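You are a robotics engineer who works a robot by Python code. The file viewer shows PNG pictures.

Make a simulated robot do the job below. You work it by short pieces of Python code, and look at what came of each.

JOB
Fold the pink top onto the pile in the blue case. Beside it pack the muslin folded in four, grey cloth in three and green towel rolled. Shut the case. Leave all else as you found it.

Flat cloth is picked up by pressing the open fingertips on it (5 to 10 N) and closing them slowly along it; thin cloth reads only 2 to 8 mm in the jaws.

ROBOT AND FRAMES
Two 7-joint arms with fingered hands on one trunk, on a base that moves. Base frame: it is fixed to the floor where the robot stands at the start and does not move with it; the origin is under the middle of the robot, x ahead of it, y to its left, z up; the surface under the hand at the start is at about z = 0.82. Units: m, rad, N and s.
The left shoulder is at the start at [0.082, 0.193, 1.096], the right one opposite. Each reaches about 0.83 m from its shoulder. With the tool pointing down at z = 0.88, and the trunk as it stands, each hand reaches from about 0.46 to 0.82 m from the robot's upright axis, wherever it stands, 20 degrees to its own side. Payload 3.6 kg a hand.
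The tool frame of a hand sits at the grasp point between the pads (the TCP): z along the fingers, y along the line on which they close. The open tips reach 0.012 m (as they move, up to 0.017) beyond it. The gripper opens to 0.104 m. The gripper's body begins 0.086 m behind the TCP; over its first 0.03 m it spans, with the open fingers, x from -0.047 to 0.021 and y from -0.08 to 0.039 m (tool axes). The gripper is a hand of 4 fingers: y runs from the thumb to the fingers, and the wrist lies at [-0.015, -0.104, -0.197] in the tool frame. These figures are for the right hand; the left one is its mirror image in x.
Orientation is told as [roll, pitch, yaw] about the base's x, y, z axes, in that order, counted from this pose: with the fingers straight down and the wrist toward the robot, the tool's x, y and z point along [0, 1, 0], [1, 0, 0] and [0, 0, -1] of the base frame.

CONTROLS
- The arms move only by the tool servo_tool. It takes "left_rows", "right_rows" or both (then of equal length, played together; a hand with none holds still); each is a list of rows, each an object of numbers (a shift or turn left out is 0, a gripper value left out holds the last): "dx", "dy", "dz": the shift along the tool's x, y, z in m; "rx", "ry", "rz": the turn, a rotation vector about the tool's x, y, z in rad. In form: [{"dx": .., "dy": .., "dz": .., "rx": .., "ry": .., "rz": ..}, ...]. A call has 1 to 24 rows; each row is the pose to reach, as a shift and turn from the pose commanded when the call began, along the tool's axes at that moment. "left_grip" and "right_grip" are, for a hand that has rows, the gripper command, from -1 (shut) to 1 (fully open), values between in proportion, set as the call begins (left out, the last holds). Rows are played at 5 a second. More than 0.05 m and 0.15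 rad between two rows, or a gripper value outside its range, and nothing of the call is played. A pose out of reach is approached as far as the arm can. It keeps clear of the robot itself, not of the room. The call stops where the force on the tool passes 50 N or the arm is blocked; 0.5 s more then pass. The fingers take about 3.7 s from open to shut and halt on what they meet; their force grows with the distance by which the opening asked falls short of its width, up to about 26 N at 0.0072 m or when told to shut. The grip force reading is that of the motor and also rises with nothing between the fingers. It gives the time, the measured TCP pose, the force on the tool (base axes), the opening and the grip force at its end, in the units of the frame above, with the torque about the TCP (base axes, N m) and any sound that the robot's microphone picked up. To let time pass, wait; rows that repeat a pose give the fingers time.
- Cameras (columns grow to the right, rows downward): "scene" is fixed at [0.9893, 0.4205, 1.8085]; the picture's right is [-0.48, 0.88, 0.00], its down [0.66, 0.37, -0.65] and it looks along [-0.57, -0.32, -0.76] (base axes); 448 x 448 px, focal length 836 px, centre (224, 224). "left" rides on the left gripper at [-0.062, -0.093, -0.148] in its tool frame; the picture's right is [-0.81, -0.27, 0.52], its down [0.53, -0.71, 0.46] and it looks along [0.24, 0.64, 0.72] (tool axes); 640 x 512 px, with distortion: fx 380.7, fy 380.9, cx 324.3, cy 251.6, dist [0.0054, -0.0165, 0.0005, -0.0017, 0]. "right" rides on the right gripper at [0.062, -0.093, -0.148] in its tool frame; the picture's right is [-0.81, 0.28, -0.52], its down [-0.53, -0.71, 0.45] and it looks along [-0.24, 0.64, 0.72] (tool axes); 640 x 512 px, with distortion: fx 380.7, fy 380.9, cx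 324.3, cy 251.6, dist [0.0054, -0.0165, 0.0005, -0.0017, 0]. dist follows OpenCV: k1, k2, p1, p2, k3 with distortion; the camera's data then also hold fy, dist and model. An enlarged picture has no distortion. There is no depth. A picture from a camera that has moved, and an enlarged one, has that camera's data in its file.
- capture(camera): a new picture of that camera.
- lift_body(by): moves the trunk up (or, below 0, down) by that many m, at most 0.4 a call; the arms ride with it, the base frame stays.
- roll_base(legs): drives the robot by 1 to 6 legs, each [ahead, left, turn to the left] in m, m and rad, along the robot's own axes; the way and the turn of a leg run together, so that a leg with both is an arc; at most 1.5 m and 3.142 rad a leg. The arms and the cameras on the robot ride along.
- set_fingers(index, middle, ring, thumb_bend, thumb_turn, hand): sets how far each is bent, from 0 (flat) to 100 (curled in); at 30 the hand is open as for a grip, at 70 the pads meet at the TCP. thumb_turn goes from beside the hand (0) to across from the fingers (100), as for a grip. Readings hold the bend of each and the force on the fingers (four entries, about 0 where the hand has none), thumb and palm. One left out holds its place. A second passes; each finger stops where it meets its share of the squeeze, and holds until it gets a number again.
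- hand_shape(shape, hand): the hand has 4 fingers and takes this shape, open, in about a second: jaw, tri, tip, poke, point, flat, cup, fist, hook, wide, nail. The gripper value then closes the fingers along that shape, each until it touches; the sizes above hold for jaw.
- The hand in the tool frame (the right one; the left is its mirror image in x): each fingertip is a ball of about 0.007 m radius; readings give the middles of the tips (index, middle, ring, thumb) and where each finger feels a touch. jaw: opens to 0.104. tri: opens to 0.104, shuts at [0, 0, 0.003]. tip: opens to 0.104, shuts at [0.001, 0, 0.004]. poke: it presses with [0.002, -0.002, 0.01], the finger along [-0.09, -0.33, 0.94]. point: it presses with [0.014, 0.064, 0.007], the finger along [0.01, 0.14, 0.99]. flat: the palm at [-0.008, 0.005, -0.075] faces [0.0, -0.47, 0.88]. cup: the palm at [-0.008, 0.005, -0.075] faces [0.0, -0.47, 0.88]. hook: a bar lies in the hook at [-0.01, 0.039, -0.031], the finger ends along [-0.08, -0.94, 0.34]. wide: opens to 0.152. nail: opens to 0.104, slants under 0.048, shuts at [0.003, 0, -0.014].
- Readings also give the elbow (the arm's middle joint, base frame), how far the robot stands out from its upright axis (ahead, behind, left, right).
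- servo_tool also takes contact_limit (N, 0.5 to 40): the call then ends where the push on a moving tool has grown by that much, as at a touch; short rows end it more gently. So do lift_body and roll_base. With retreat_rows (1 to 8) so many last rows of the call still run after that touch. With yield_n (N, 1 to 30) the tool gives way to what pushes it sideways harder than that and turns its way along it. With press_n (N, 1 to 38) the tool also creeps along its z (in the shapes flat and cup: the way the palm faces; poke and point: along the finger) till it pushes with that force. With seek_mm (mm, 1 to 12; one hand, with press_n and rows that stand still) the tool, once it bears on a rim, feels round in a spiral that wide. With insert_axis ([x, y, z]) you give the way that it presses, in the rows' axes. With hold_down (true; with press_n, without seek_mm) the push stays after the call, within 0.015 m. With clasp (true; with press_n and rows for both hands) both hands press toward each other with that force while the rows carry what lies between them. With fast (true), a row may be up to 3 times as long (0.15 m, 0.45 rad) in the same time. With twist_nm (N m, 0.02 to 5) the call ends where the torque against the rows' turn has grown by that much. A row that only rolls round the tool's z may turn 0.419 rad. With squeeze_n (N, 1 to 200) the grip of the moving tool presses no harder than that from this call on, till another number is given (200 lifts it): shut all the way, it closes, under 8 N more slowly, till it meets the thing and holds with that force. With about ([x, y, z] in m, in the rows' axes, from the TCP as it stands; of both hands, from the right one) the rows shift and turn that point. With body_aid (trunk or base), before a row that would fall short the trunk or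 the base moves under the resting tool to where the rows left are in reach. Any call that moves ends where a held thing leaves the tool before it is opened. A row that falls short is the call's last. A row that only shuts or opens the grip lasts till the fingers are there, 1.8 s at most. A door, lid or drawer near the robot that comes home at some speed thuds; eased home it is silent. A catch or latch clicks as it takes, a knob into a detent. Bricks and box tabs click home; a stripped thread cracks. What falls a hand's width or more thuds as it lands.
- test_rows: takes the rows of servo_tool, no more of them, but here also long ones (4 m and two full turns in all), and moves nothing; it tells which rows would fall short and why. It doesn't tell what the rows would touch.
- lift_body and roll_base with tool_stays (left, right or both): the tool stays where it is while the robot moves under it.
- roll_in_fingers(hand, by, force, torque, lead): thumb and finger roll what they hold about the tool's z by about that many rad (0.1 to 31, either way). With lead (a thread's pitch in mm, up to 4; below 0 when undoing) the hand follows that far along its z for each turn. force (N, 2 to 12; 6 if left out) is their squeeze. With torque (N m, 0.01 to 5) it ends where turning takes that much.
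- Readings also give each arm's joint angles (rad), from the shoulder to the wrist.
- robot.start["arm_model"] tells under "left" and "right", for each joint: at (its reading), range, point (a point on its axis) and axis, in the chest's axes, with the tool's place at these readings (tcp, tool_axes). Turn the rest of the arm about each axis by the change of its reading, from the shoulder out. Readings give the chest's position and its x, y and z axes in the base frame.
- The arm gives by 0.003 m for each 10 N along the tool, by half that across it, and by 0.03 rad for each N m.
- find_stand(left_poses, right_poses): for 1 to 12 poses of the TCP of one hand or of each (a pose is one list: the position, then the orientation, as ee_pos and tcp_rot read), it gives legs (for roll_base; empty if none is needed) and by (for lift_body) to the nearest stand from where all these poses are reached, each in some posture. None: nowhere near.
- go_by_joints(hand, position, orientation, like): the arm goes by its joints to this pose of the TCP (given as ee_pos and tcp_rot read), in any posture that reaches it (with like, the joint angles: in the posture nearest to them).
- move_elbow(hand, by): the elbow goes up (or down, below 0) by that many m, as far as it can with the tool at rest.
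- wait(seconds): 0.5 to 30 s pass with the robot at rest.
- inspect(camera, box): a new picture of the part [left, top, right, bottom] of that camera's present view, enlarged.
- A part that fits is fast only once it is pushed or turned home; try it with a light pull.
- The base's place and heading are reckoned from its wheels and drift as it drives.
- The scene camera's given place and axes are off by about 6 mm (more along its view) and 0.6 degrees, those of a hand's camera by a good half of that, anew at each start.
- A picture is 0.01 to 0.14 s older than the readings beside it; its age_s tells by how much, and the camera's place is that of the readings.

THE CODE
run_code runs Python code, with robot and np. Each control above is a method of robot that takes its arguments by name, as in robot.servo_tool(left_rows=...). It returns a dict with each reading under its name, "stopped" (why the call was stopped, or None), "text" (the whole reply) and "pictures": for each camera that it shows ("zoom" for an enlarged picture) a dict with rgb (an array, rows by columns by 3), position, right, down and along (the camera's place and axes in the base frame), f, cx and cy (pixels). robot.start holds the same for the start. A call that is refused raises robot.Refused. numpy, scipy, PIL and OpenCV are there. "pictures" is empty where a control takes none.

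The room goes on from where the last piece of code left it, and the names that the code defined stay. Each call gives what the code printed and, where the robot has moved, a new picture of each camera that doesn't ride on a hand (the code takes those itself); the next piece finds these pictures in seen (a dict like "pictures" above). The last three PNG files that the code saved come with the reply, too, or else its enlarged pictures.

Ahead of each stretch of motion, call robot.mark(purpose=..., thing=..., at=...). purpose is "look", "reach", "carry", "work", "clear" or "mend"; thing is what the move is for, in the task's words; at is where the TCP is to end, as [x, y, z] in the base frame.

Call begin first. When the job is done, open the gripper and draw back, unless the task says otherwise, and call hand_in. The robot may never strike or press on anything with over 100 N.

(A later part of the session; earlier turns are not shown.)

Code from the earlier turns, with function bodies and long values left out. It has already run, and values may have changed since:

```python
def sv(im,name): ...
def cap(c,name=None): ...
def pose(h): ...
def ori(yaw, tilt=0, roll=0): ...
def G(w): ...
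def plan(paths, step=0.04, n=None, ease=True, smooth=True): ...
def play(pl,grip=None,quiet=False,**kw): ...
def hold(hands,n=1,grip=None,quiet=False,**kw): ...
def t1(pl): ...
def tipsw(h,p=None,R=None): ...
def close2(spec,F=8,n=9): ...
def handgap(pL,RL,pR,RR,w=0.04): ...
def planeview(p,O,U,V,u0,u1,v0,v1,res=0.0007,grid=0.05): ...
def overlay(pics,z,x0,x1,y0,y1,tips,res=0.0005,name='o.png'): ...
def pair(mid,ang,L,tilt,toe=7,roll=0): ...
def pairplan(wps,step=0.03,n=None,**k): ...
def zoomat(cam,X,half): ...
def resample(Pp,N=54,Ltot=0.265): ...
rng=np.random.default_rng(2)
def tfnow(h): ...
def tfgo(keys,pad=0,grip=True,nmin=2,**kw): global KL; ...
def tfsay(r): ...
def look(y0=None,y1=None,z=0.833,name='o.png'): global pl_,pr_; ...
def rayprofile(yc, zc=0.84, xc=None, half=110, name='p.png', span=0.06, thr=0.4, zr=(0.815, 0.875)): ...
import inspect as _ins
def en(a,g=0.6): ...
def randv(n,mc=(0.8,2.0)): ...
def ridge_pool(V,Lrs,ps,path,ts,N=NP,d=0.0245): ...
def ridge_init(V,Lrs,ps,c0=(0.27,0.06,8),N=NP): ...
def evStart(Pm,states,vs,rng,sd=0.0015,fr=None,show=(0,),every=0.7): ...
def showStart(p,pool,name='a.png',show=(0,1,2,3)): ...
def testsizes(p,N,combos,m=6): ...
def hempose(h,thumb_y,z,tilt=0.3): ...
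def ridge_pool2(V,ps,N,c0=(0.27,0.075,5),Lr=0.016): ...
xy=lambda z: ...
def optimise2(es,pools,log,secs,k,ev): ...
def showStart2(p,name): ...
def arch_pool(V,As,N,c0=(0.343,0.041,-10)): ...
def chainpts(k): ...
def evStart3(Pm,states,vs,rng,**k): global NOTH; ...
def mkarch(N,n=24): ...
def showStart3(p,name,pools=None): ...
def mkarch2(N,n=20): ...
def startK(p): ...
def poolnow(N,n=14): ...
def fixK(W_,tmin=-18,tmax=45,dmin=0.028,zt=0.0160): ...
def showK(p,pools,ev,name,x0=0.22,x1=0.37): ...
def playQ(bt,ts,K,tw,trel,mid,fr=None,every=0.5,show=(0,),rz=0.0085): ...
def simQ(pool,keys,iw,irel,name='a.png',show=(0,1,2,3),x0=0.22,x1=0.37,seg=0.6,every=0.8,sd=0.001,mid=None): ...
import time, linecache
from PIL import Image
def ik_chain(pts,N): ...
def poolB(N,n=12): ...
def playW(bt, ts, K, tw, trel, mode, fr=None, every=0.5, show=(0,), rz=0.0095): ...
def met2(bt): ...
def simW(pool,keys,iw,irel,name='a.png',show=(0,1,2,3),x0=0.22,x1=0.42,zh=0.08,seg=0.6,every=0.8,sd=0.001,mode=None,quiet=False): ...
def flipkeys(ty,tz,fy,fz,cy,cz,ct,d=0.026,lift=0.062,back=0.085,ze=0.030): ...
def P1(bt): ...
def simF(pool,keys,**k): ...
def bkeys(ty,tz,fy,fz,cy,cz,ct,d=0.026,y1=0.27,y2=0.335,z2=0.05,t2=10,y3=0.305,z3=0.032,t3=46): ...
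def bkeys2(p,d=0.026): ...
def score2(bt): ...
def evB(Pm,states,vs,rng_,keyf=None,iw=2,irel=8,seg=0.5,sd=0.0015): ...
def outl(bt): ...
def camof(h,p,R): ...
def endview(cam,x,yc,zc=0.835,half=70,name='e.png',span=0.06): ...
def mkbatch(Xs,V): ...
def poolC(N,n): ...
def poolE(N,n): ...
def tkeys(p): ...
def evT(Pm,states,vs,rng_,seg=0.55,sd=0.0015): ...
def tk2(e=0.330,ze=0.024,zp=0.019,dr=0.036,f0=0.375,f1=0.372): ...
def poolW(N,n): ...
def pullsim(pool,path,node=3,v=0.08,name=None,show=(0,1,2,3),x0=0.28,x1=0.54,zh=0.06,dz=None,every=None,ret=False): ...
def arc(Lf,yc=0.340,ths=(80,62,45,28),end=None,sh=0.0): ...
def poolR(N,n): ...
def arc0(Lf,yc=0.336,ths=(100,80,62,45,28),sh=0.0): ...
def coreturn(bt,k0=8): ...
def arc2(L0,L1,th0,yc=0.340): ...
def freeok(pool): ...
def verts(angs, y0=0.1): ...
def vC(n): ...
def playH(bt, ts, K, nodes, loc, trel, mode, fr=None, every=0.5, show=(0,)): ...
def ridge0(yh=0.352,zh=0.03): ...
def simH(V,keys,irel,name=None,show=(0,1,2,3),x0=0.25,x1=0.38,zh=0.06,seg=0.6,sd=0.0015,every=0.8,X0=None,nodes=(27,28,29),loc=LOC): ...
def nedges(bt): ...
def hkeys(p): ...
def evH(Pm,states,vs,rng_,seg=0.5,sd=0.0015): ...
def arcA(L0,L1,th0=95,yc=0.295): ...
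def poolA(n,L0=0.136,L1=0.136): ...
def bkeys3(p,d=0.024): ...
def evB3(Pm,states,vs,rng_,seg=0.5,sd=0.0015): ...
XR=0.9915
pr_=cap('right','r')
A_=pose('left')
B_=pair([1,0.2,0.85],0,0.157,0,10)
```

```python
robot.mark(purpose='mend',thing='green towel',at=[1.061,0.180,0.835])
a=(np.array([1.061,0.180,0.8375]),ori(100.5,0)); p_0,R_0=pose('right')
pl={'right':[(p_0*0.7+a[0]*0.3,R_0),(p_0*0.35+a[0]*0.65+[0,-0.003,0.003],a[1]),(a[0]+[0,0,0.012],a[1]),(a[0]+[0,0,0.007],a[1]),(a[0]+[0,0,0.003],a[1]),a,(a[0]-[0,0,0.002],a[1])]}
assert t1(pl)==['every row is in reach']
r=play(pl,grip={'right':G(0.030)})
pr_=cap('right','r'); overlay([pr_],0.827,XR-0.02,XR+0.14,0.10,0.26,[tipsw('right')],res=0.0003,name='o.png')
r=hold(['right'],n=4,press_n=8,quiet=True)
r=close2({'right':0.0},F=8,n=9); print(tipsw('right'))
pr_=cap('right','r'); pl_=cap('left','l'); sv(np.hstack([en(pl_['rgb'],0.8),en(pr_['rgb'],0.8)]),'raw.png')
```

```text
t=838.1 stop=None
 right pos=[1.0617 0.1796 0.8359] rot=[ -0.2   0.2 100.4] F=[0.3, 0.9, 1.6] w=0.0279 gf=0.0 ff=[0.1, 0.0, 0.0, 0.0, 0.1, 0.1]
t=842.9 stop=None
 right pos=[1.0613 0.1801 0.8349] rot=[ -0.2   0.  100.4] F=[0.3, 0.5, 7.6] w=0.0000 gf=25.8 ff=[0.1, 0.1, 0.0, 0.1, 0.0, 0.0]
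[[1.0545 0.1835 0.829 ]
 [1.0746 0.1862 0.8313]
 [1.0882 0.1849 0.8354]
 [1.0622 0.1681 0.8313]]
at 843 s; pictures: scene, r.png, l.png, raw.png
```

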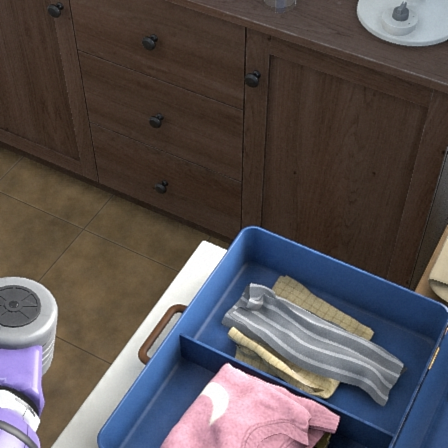

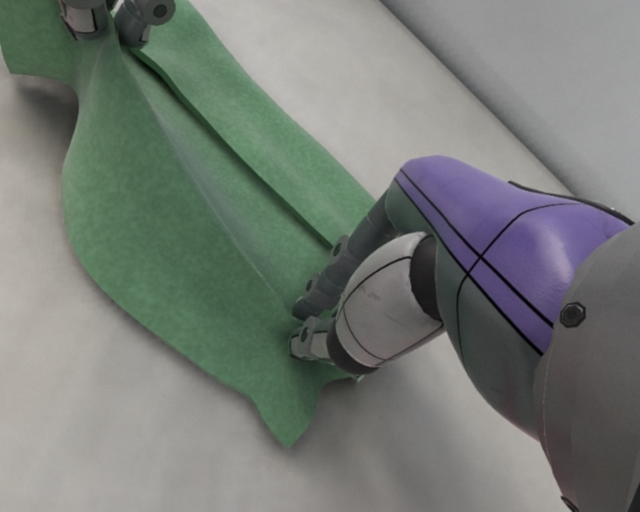

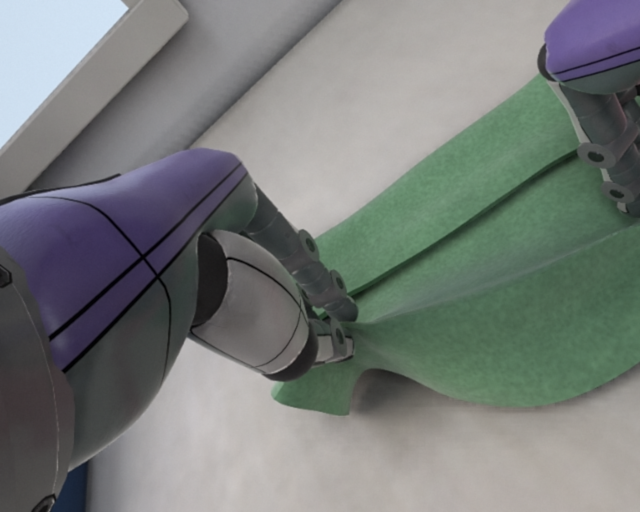

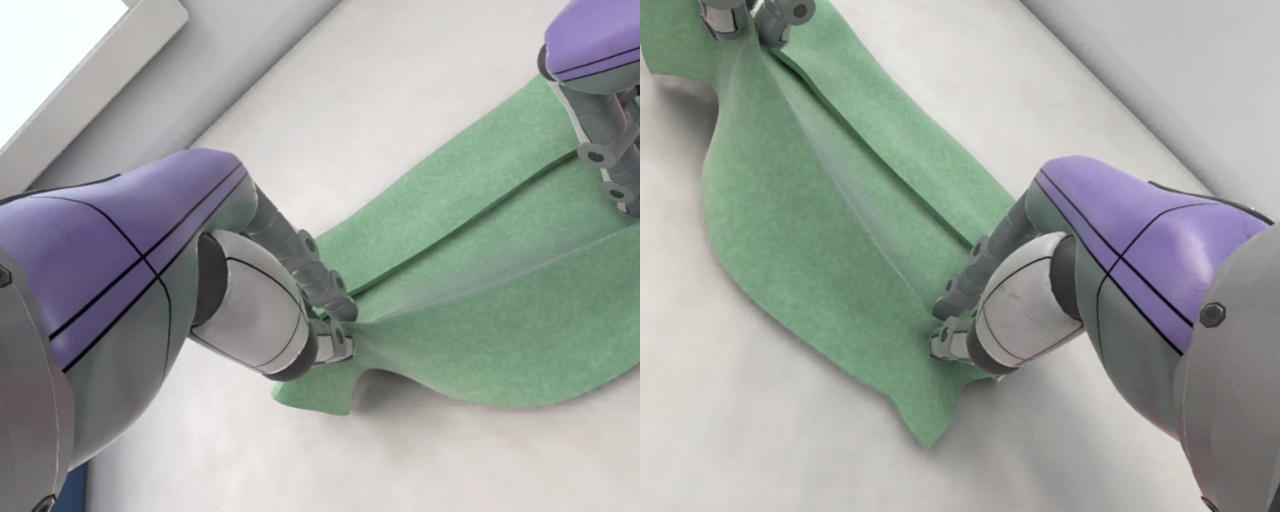

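```python
robot.mark(purpose='work',thing='green towel',at=[0.910,0.335,0.838])
XR=0.9895; LH=0.1605; TOE=9
A1=pair([XR,0.197,0.892],0,LH,2,9); A2=pair([XR,0.185,0.93],0,LH,3,9)
pl=plan({'left':[A1[0],A2[0]],'right':[A1[1],A2[1]]},step=0.025); assert t1(pl)==['every row is in reach']; print(handgap(*A1[0],*A1[1]))
r=play(pl)
if r['left_gripper_force']>15 and r['right_gripper_force']>15 and abs(r['left_force'][0])<5:
    pl=pairplan([([XR,0.150,1.0],0,LH,5,9),([XR,0.135,1.060],0,LH,6,9)],step=0.028); assert t1(pl)==['every row is in reach']
    r=play(pl)
time.sleep(1.5)
pl_=cap('left','l'); pr_=cap('right','r'); sv(np.hstack([en(pl_['rgb'],0.8),en(pr_['rgb'],0.8)]),'raw.png')
sv(np.hstack([planeview(p,np.array([XR,0.130,0.0]),[1,0,0],[0,0,1],-0.15,0.15,0.80,1.08,res=0.0006,grid=0.05) for p in (pl_,pr_)]),'o.png')
```

```text
0.024
t=844.6 stop=None
 left pos=[0.9091 0.1854 0.9301] rot=[ 0.5 -2.9 81. ] F=[1.0, 0.1, 0.6] w=0.0000 gf=26.1 ff=[0.0, 0.0, 0.0, 0.0, 0.1, 0.0]
 right pos=[1.0704 0.185  0.9255] rot=[-0.4 -2.7 99.2] F=[-0.7, 0.5, 0.2] w=0.0000 gf=25.7 ff=[0.0, 0.1, 0.0, 0.1, 0.0, 0.0]
  !! right off by 0.005
t=846.4 stop=None
 left pos=[0.9086 0.1343 1.0596] rot=[ 0.7 -5.8 81. ] F=[0.2, 0.4, -0.5] w=0.0000 gf=26.2 ff=[0.0, 0.1, 0.1, 0.0, 0.1, 0.1]
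 right pos=[1.0692 0.1343 1.0599] rot=[-0.7 -6.1 99.1] F=[-0.3, 1.0, 0.7] w=0.0000 gf=26.8 ff=[0.0, 0.0, 0.0, 0.1, 0.0, 0.1]
at 848 s; pictures: scene, r.png, raw.png, o.png
```

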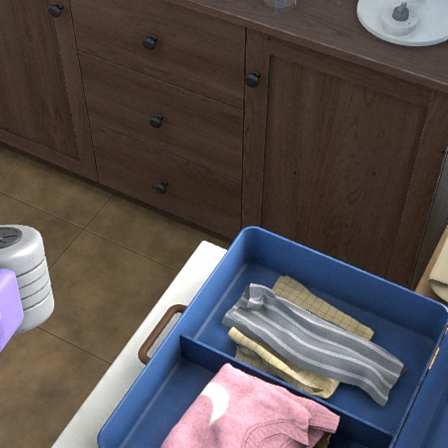

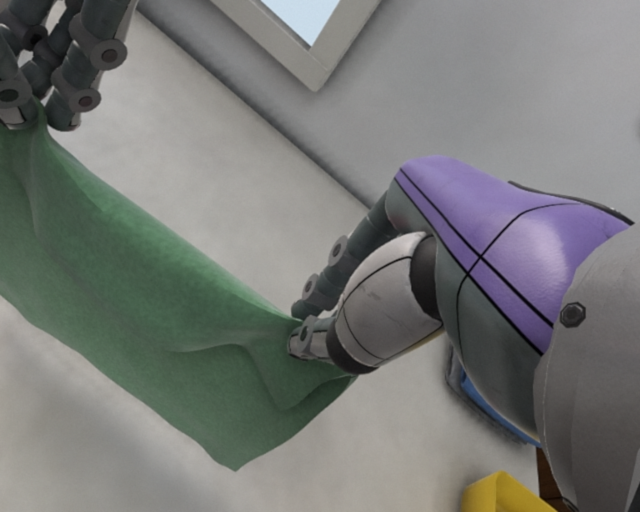

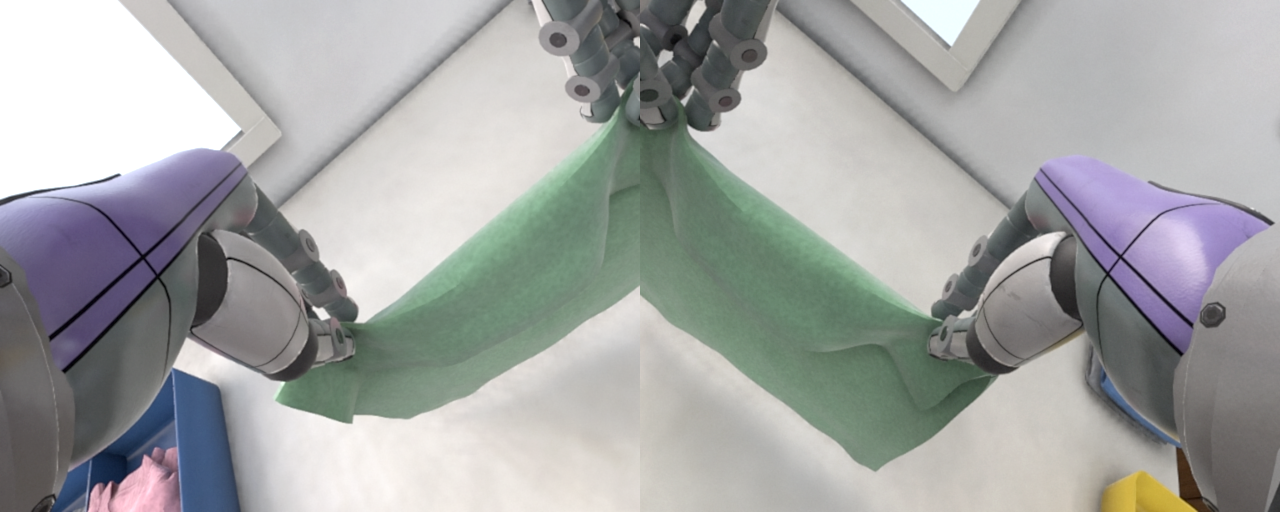

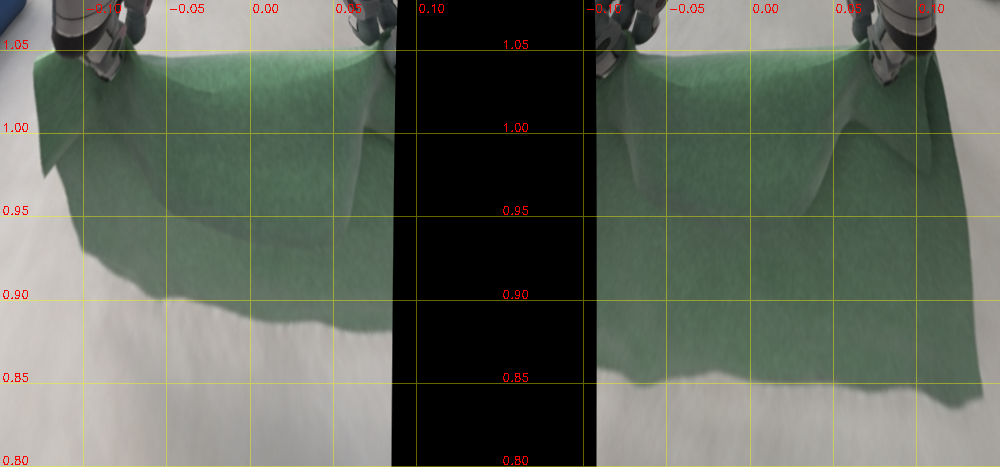

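```python
time.sleep(1.0)
pl_=cap('left','l'); pr_=cap('right','r')
sv(np.hstack([planeview(p,np.array([XR,0.130,0.0]),[1,0,0],[0,0,1],-0.15,0.15,0.78,1.08,res=0.0006,grid=0.05) for p in (pl_,pr_)]),'o.png')
pts=rayprofile(0.125,1.02,0.99,half=150,span=0.06,name='p.png',thr=0.5); print(np.round(pts[::4,1:],3).tolist())
```

```text
[[0.115, 1.055, 0.51], [0.113, 1.054, 0.637], [0.112, 1.052, 0.757], [0.11, 1.05, 0.738], [0.109, 1.047, 0.694], [0.108, 1.043, 0.625], [0.108, 1.039, 0.636]]
at 850 s; pictures: r.png, o.png, p.png
```

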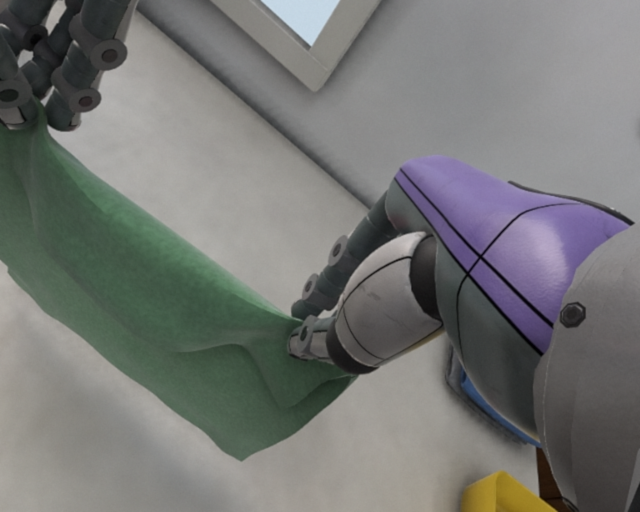

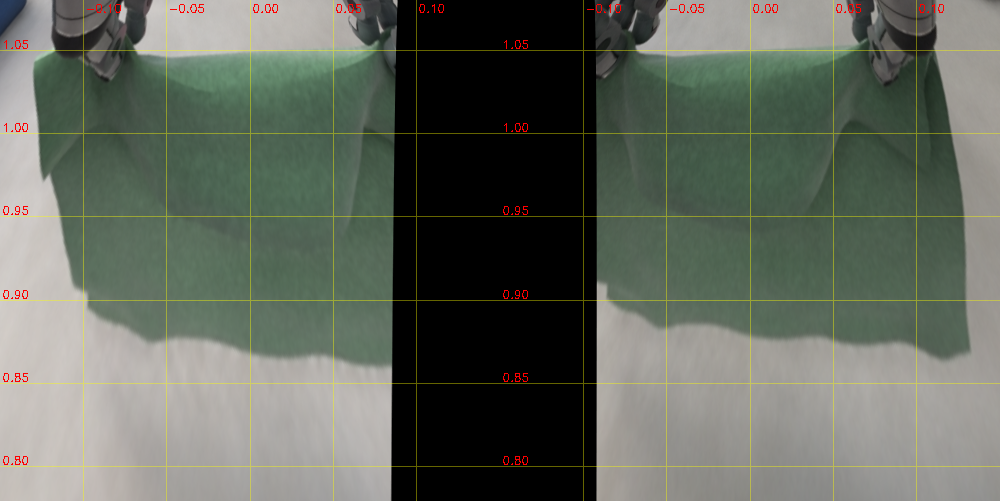

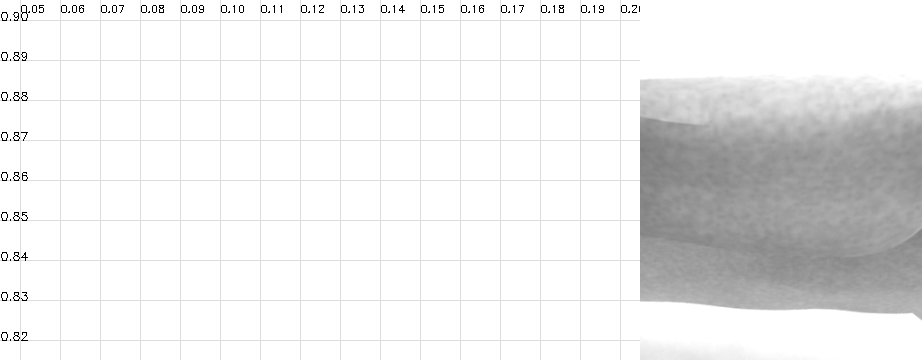

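```python
LH=0.162
pl=pairplan([([XR,0.114,1.046],0,LH,6,9),([XR,0.150,1.008],0,LH,6,9),([XR,0.232,0.936],0,LH,2,9),([XR,0.295,0.882],0,LH,-3,9),([XR,0.328,0.853],0,LH,-5,9),([XR,0.340,0.843],0,LH,-5,9)],step=0.024); assert t1(pl)==['every row is in reach']; print(len(pl['left']))
r=play(pl)
pl_=cap('left','l'); pr_=cap('right','r'); sv(np.hstack([en(pl_['rgb'],0.8),en(pr_['rgb'],0.8)]),'raw.png')
overlay([pl_,pr_],0.832,XR-0.16,XR+0.16,0.22,0.38,[tipsw('left'),tipsw('right')],res=0.0005,name='o.png')
pts=rayprofile(0.305,0.838,0.99,half=120,span=0.05,name='p.png',thr=0.4)
```

```text
15
t=853.7 stop=None
 left pos=[0.9092 0.3412 0.8437] rot=[-0.9  4.8 80.7] F=[1.9, 0.2, 0.6] w=0.0000 gf=25.9 ff=[0.0, 0.0, 0.0, 0.0, 0.0, 0.0]
 right pos=[1.0723 0.3397 0.843 ] rot=[ 0.7  5.  98.9] F=[-1.9, 0.7, 0.6] w=0.0000 gf=26.2 ff=[0.1, 0.0, 0.0, 0.1, 0.0, 0.0]
at 854 s; pictures: scene, raw.png, o.png, p.png
```

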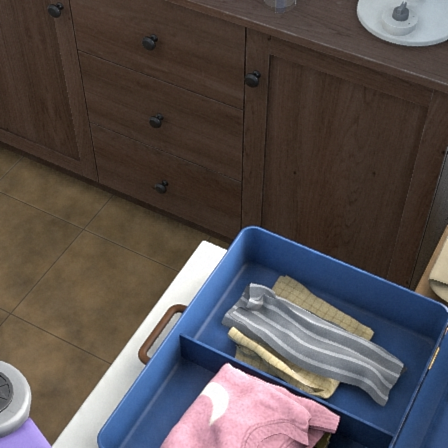

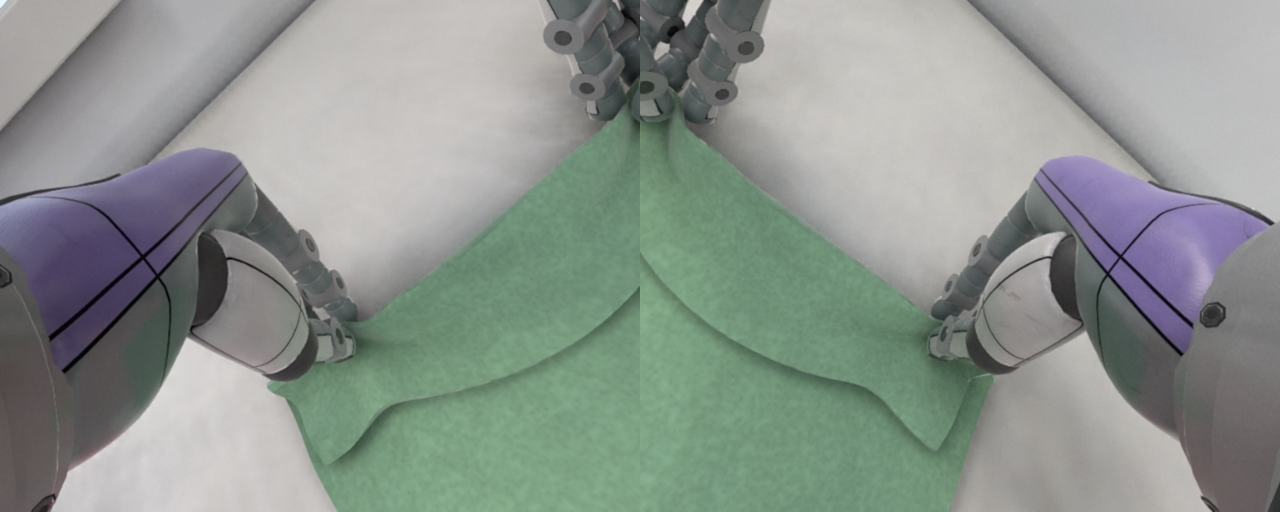

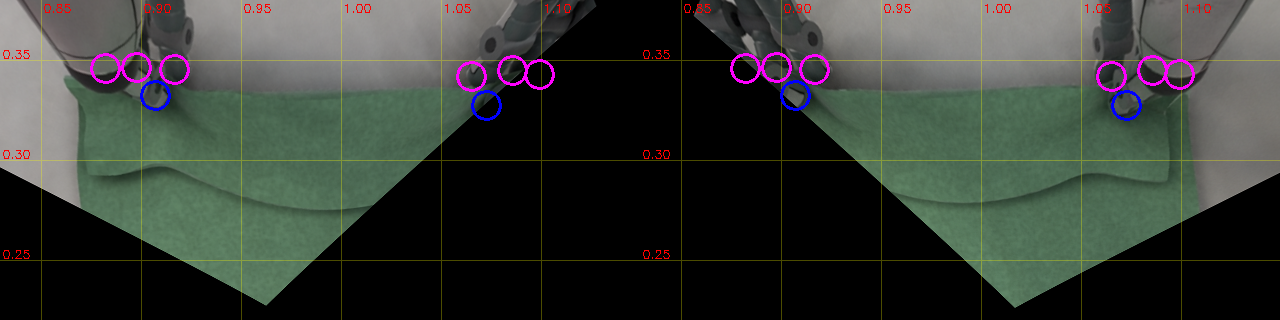

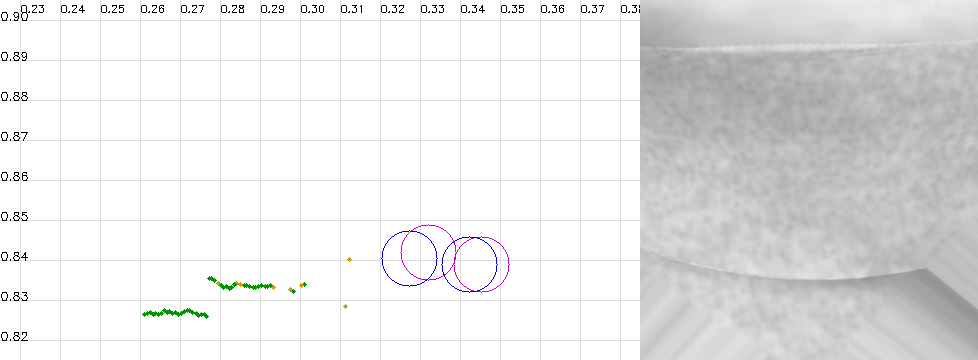

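```python
robot.mark(purpose='reach',thing='green towel',at=[0.909,0.16,0.836])
W_=[([XR,0.340,0.8435],-5),([XR,0.340,0.8445],-5),([XR,0.340,0.847],-5),([XR,0.340,0.851],-5),([XR,0.340,0.857],-4),([XR,0.338,0.866],-4),([XR,0.330,0.878],-3)]
Pp=[pair(p,0,LH,tl,9) for p,tl in W_]; pl={'left':[q[0] for q in Pp],'right':[q[1] for q in Pp]}; assert t1(pl)==['every row is in reach']
r=play(pl,grip={'left':G(0.031),'right':G(0.031)})
pl=pairplan([([XR,0.26,0.888],0,LH,0,9),([XR,0.165,0.868],0,LH,0,9)],step=0.032); assert t1(pl)==['every row is in reach']
r=play(pl)
KL=tuple((tfnow('left')+tfnow('right'))/2)
look(0.08,0.38,z=0.827)
sv(np.hstack([en(pl_['rgb'],0.8),en(pr_['rgb'],0.8)]),'raw.png')
pts=rayprofile(0.305,0.838,0.99,half=100,span=0.05,name='p.png',thr=0.4)
```

```text
t=855.5 stop=None
 left pos=[0.9078 0.3304 0.8785] rot=[-0.1  2.9 81.4] F=[-0.6, 0.0, 0.0] w=0.0328 gf=0.1 ff=[0.1, 0.0, 0.1, 0.0, 0.1, 0.1]
 right pos=[1.0707 0.3304 0.8781] rot=[ 0.2  2.8 98.8] F=[0.5, 0.9, 0.7] w=0.0330 gf=0.1 ff=[0.0, 0.1, 0.0, 0.0, 0.1, 0.0]
t=857.5 stop=None
 left pos=[0.9081 0.1649 0.8673] rot=[-0.3 -0.2 80.6] F=[-0.7, 0.2, 0.1] w=0.0328 gf=0.1 ff=[0.0, 0.0, 0.0, 0.0, 0.1, 0.0]
 right pos=[1.0706 0.1646 0.868 ] rot=[ 0.   0.1 99.3] F=[0.4, 0.7, 0.7] w=0.0330 gf=0.1 ff=[0.1, 0.1, 0.0, 0.0, 0.0, 0.0]
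at 858 s; pictures: scene, o.png, raw.png, p.png
```

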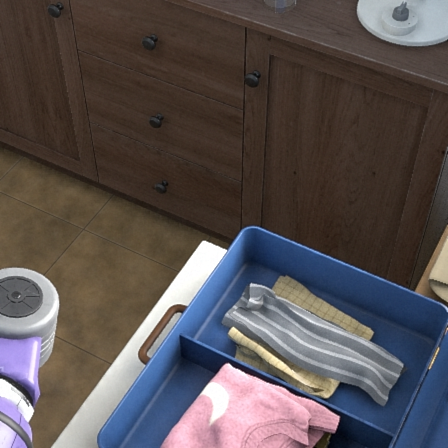

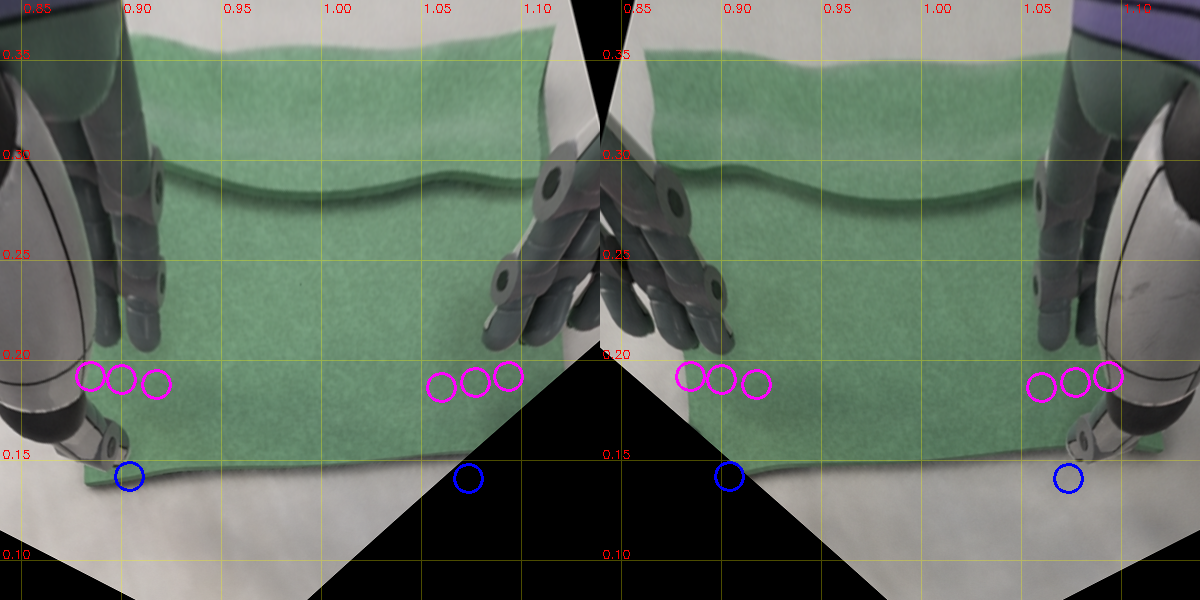

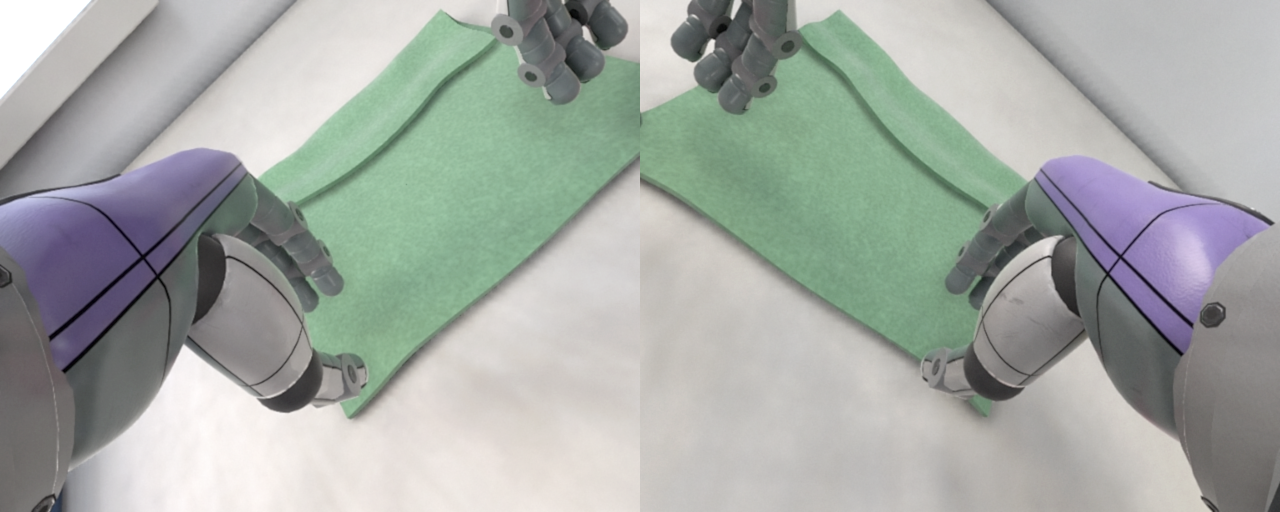

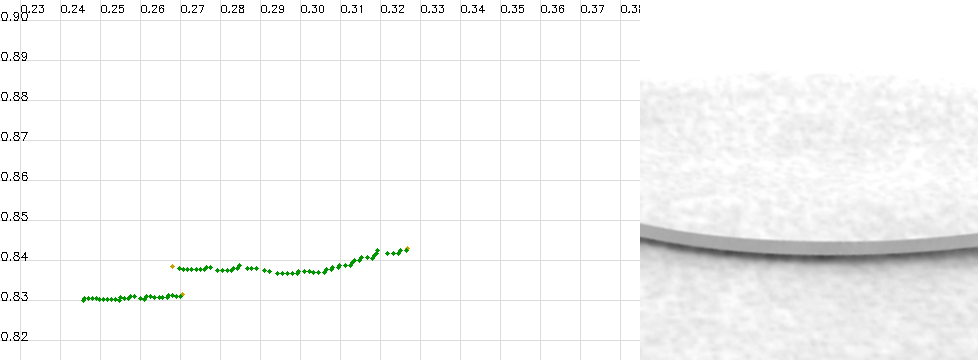

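```python
za=zoomat('left',[0.895,0.145,0.827],45); zb=zoomat('right',[1.11,0.155,0.827],45); zc=zoomat('left',[0.98,0.15,0.827],60); zd=zoomat('right',[1.02,0.15,0.827],60)
sv(np.vstack([np.hstack([en(za['rgb'],0.7),en(zb['rgb'],0.7)]),np.hstack([en(zc['rgb'],0.7),en(zd['rgb'],0.7)])]),'raw.png')
pts=rayprofile(0.18,0.828,0.99,half=120,span=0.05,name='p.png',thr=0.4)
```

```text
at 858 s; pictures: raw.png, p.png
```

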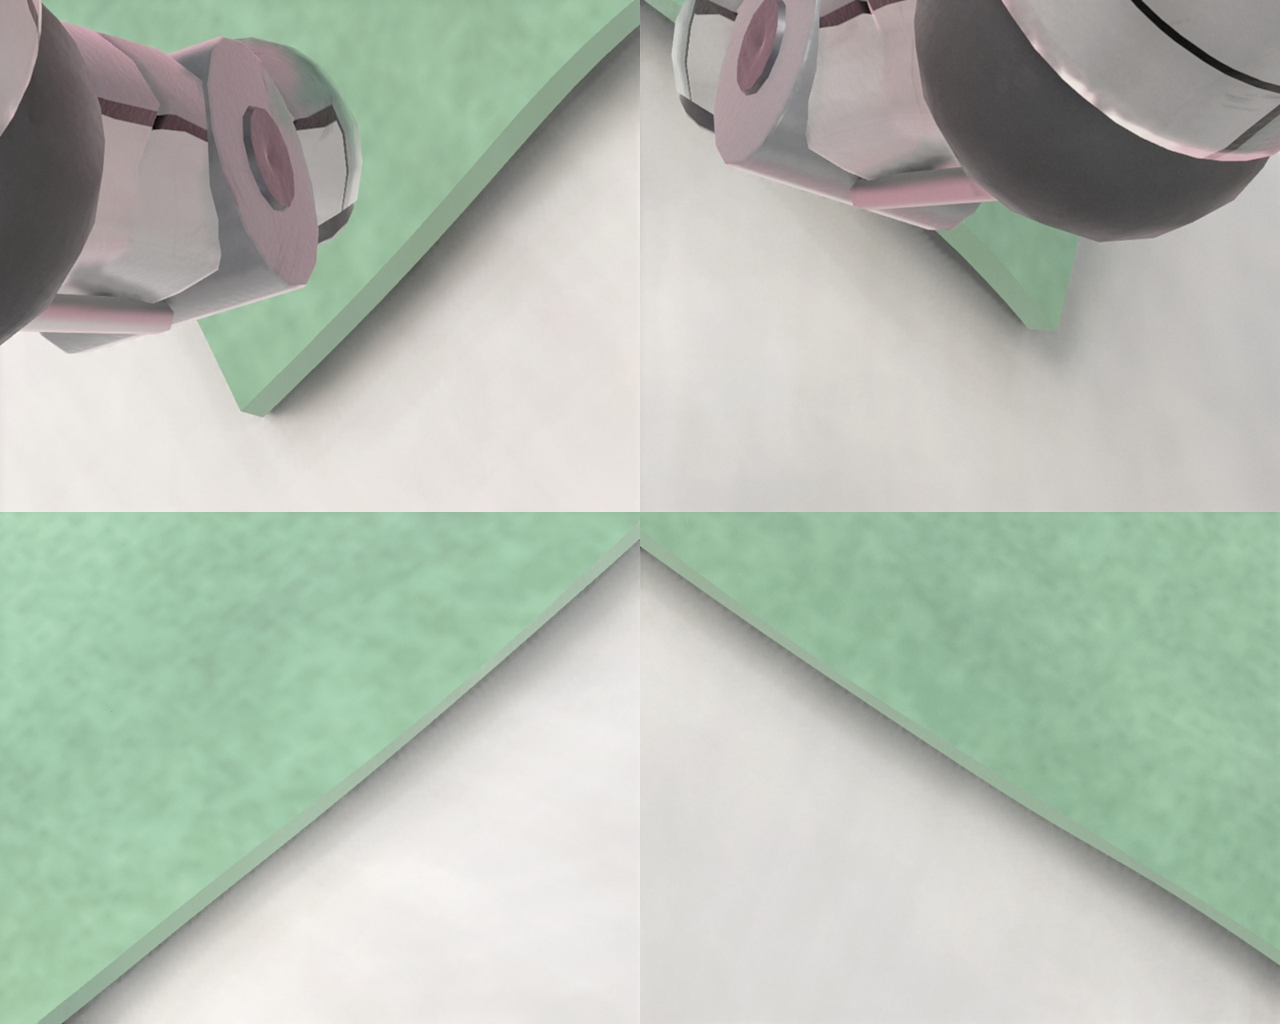

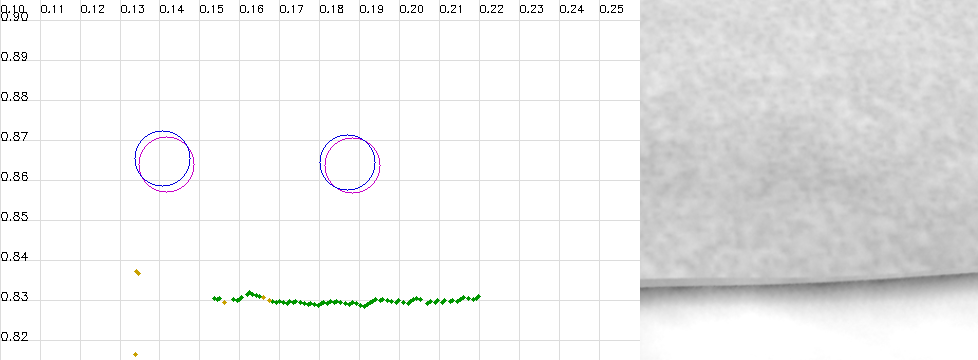

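```python
def vD(n):
    V=randv(n,(0.35,1.0))
    for v in V: v['aa']=rng.uniform(0,0.45); v['c']=rng.uniform(0.015,0.018)*(1+0.15*v['aa'])
    return V
V_=vD(16); X4=resample(verts([10,155,185,182,180],0.141),31,0.26499); bt=mkbatch([X4]*16,V_); bt.run(1.0); PV4=[((bt.X(b),None,None),V_[b]) for b in range(16)]; print(np.round(bt.X(0)[[0,22,30]],3))
def arcN(L0,L1,yc,th0=95):
    ths=np.linspace(th0,13,6); Ls=np.interp(ths,[13,45,th0],[L1,L1+(L0-L1)*0.3,L0])
    return [(0.20,0.04),(0.235,0.075)]+[(yc+L*np.cos(np.radians(t)),0.003+L*np.sin(np.radians(t))) for t,L in zip(ths,Ls)]
for L0,L1 in [(0.085,0.085),(0.095,0.095),(0.105,0.105),(0.115,0.11),(0.125,0.115),(0.125,0.13),(0.135,0.13)]:
    bt=pullsim(PV4,arcN(L0,L1,0.29),v=0.12,node=4); print(L0,L1,P1(bt).astype(int),np.round(coreturn(bt),1))
bt=pullsim(PV4,arcN(0.115,0.115,0.29),name='a.png',x0=0.24,x1=0.50,v=0.12,node=4)
```

```text
[[0.141 0.003]
 [0.335 0.003]
 [0.268 0.008]]
0.085 0.085 [145 101 142 142 142 144 141 101 144 142 141 141 141 141 141 144] [1.  0.7 1.  1.  1.  1.1 1.1 0.7 1.  1.  1.1 1.  1.1 1.  1.1 1.1]
0.095 0.095 [145 100 100 101 100 101 140 100 146 101 144 101 145 101 144 144] [1.  0.7 0.7 0.7 0.7 0.7 1.1 0.7 1.  0.7 1.1 0.7 1.  0.7 1.1 1.1]
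0.105 0.105 [124 100  94 101 101 101 125 100  93 101 124 101  93 101  93 124] [1.1 0.7 0.7 0.7 0.7 0.7 1.1 0.7 0.7 0.7 1.1 0.7 0.7 0.7 0.7 1.1]
0.115 0.11 [121  72  71 101  73  71 122  72  71 101 122 100  71  73  74 121] [1.1 0.5 0.6 0.7 0.5 0.6 1.1 0.5 0.6 0.7 1.1 0.7 0.6 0.5 0.7 1.1]
0.125 0.115 [121  95 123 121 121 121 121  92 123 121 121 121 121 121 121 121] [1.1 0.7 1.1 1.1 1.1 1.1 1.1 0.7 1.1 1.1 1.1 1.1 1.1 1.1 1.1 1.1]
0.125 0.13 [121  72 122 121 121 121 119 101 122 121 120 121 121 121 120 120] [1.1 0.4 1.1 1.1 1.1 1.1 1.1 0.7 1.1 1.1 1.1 1.1 1.1 1.1 1.1 1.1]
0.135 0.13 [111 111 109 111 110 109 112 111 110 111 253 251 111 250 250 252] [1.  1.  1.  1.  1.  1.  1.  1.  1.  1.  0.6 0.5 1.  0.6 0.6 0.6]
at 858 s; pictures: a.png
```

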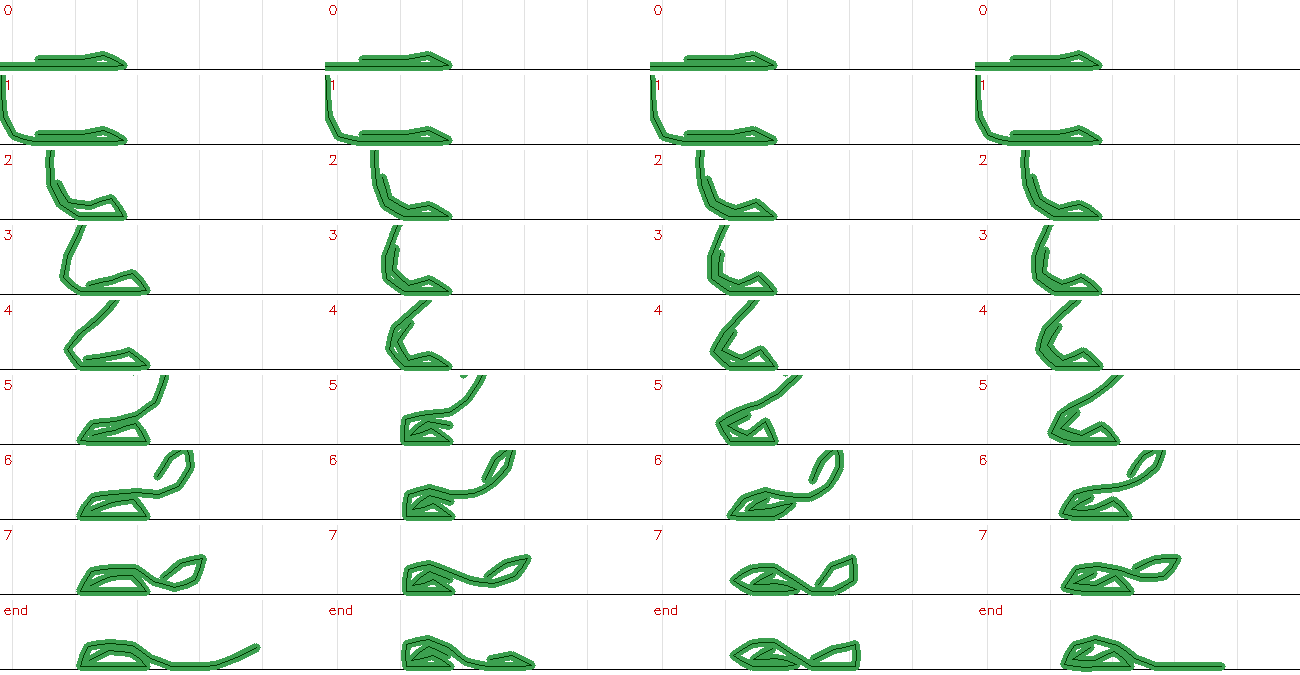

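```python
XR=0.999; ANG=3.8; LR=LL=0.163; TOE=8
r=tfgo([(0.159,0.028,0.206,0.028),(0.159,0.0112,0.206,0.0112)],pad=0,grip=False)
look(0.10,0.26,z=0.827)
r=hold(['left','right'],n=4,press_n=8,quiet=True)
robot.mark(purpose='work',thing='green towel',at=[0.905,0.42,0.852])
r=close2({'left':0.0,'right':0.0},F=8,n=10); tfsay(r); print(tipsw('left'),tipsw('right'))
pl_=cap('left','l'); pr_=cap('right','r'); sv(np.hstack([en(pl_['rgb'],0.8),en(pr_['rgb'],0.8)]),'raw.png'); sv(np.array(Image.open('o.png')),'o2.png')
```

```text
t=859.0 stop=None
  left [0.1532 0.0112 0.2004 0.0116] tilt 1 F [-0.8, 0.1, 0.5] w 0.0328 gf 0.0
  right [0.1651 0.0119 0.2109 0.0119] tilt 1 F [0.1, 1.3, 0.6] w 0.0330 gf 0.1
t=863.3 stop=stopped in row 10 (right hand): the held thing left the tool; the commanded pose is now the measured one
 left pos=[0.9199 0.1777 0.835 ] rot=[ 0.  -1.6 85.6] F=[0.7, 0.2, 2.5] w=0.0068 gf=26.2 ff=[0.2, 0.1, 0.1, 0.1, 0.0, 0.0]
 right pos=[1.0775 0.1894 0.8344] rot=[  0.3  -1.7 102.2] F=[-0.4, 0.3, 7.0] w=0.0000 gf=0.0 ff=[0.1, 0.0, 0.0, 0.1, 0.0, 0.1]
t=863.3 stop=stopped in row 10 (right hand): the held thing left the tool; the commanded pose is now the measured one
  left [0.1729 0.0129 0.1891 0.0098] tilt 2 F [0.7, 0.2, 2.5] w 0.0068 gf 26.2
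  right [0.1926 0.0115 0.1957 0.0083] tilt 2 F [-0.4, 0.3, 7.0] w 0.0000 gf 0.0
[[0.9216 0.1893 0.8316]
 [0.9093 0.1885 0.8312]
 [0.8931 0.1843 0.8361]
 [0.9186 0.1729 0.8346]] [[1.0692 0.1959 0.8296]
 [1.0871 0.195  0.8313]
 [1.1042 0.1952 0.8343]
 [1.0778 0.1926 0.8332]]
at 863 s; pictures: scene, r.png, raw.png, o2.png
```

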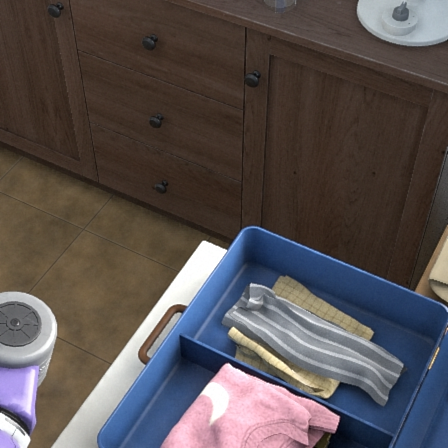

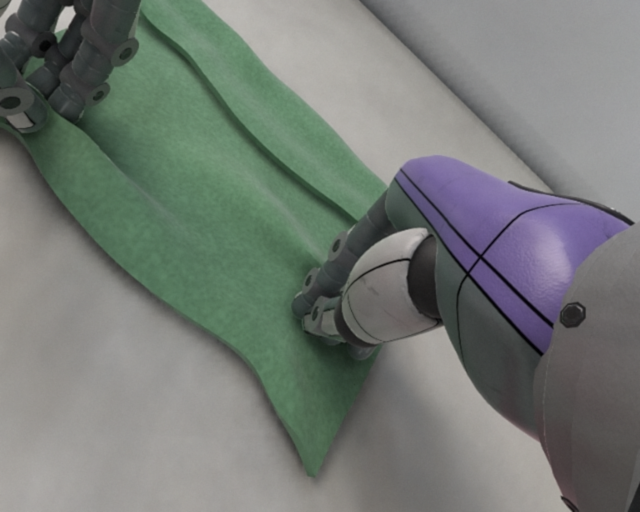

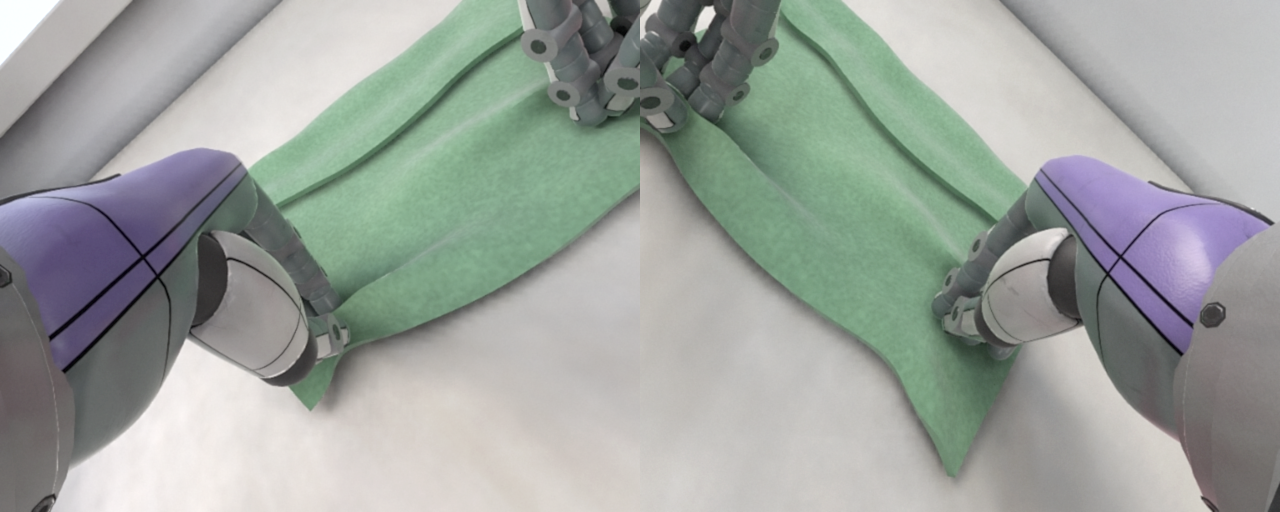

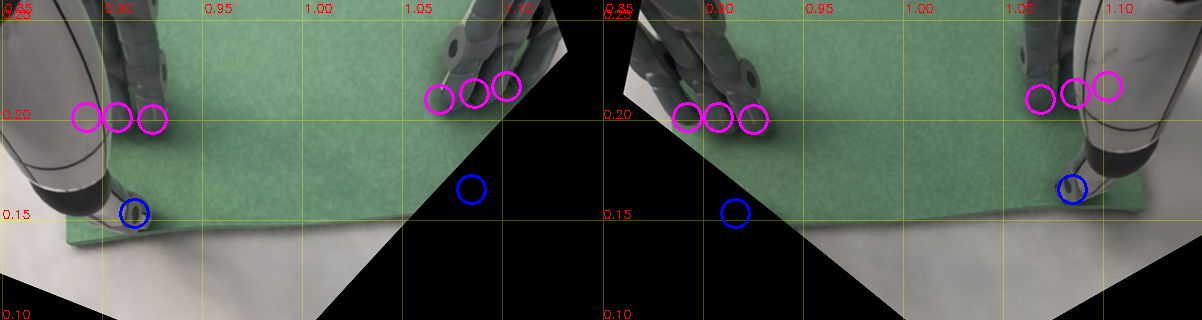

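```python
robot.mark(purpose='mend',thing='green towel',at=[1.076,0.172,0.835])
a0,Ra=pose('left'); b0,Rb=pose('right'); Rb2=ori(101,0)
pl={'left':[(a0+[0,0.002*i,0.004*i],Ra) for i in range(1,7)],'right':[(b0+[0,0,0.010],Rb),(b0+[0,-0.004,0.018],Rb2),(b0+[0,-0.009,0.021],Rb2),(b0+[0,-0.013,0.021],Rb2),(b0+[0,-0.015,0.020],Rb2),(b0+[0,-0.015,0.019],Rb2)]}
assert t1(pl)==['every row is in reach']
r=play(pl,grip={'right':G(0.030)})
pr_=cap('right','r'); overlay([pr_],0.827,XR-0.05,XR+0.15,0.10,0.30,[tipsw('right')],res=0.0003,name='o.png'); print(tipsw('right'))
```

```text
t=865.3 stop=None
 left pos=[0.9197 0.1898 0.8575] rot=[ 0.  -1.5 85.8] F=[-0.3, 0.0, -0.2] w=0.0068 gf=26.3 ff=[0.0, 0.0, 0.1, 0.1, 0.1, 0.0]
 right pos=[1.0781 0.1748 0.8506] rot=[ -0.1   0.3 100.9] F=[0.4, 1.0, 0.8] w=0.0312 gf=0.1 ff=[0.1, 0.0, 0.1, 0.0, 0.0, 0.1]
[[1.0678 0.1956 0.8461]
 [1.0854 0.1989 0.8468]
 [1.1014 0.2009 0.8493]
 [1.0827 0.1524 0.848 ]]
at 865 s; pictures: scene, r.png, o.png
```

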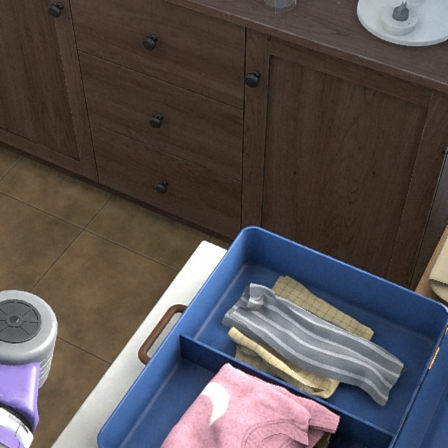

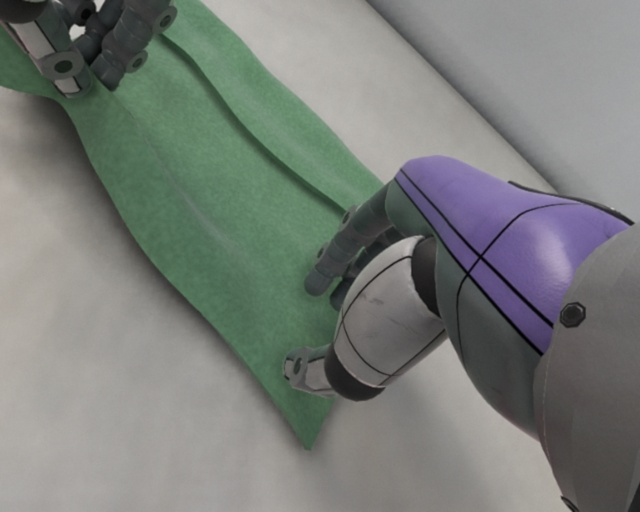

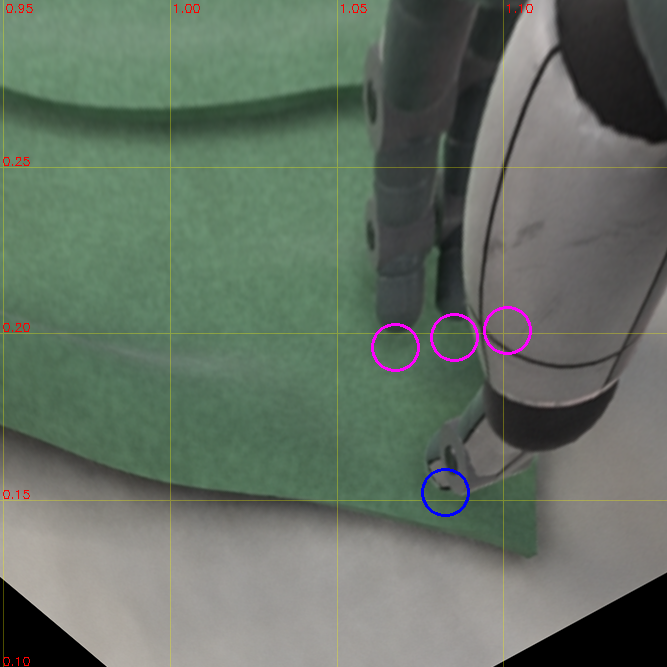

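```python
a=(np.array([1.077,0.1745,0.8375]),ori(100.5,0))
pl={'right':[(a[0]+[0,0,0.005],a[1]),a,(a[0]-[0,0,0.002],a[1])]}
r=play(pl,quiet=True)
r=hold(['right'],n=4,press_n=8,quiet=True)
r=close2({'right':0.0},F=8,n=9); print(tipsw('right'))
pr_=cap('right','r'); pl_=cap('left','l'); sv(np.hstack([en(pl_['rgb'],0.8),en(pr_['rgb'],0.8)]),'raw.png')
```

```text
t=870.8 stop=None
 right pos=[1.0763 0.1741 0.8339] rot=[  0.1  -0.2 100.4] F=[-0.5, 0.0, 8.0] w=0.0000 gf=26.0 ff=[0.1, 0.1, 0.0, 0.1, 0.1, 0.0]
[[1.068  0.177  0.8299]
 [1.0892 0.1776 0.8312]
 [1.1037 0.1791 0.8337]
 [1.0774 0.1643 0.8315]]
at 871 s; pictures: scene, r.png, l.png, raw.png
```

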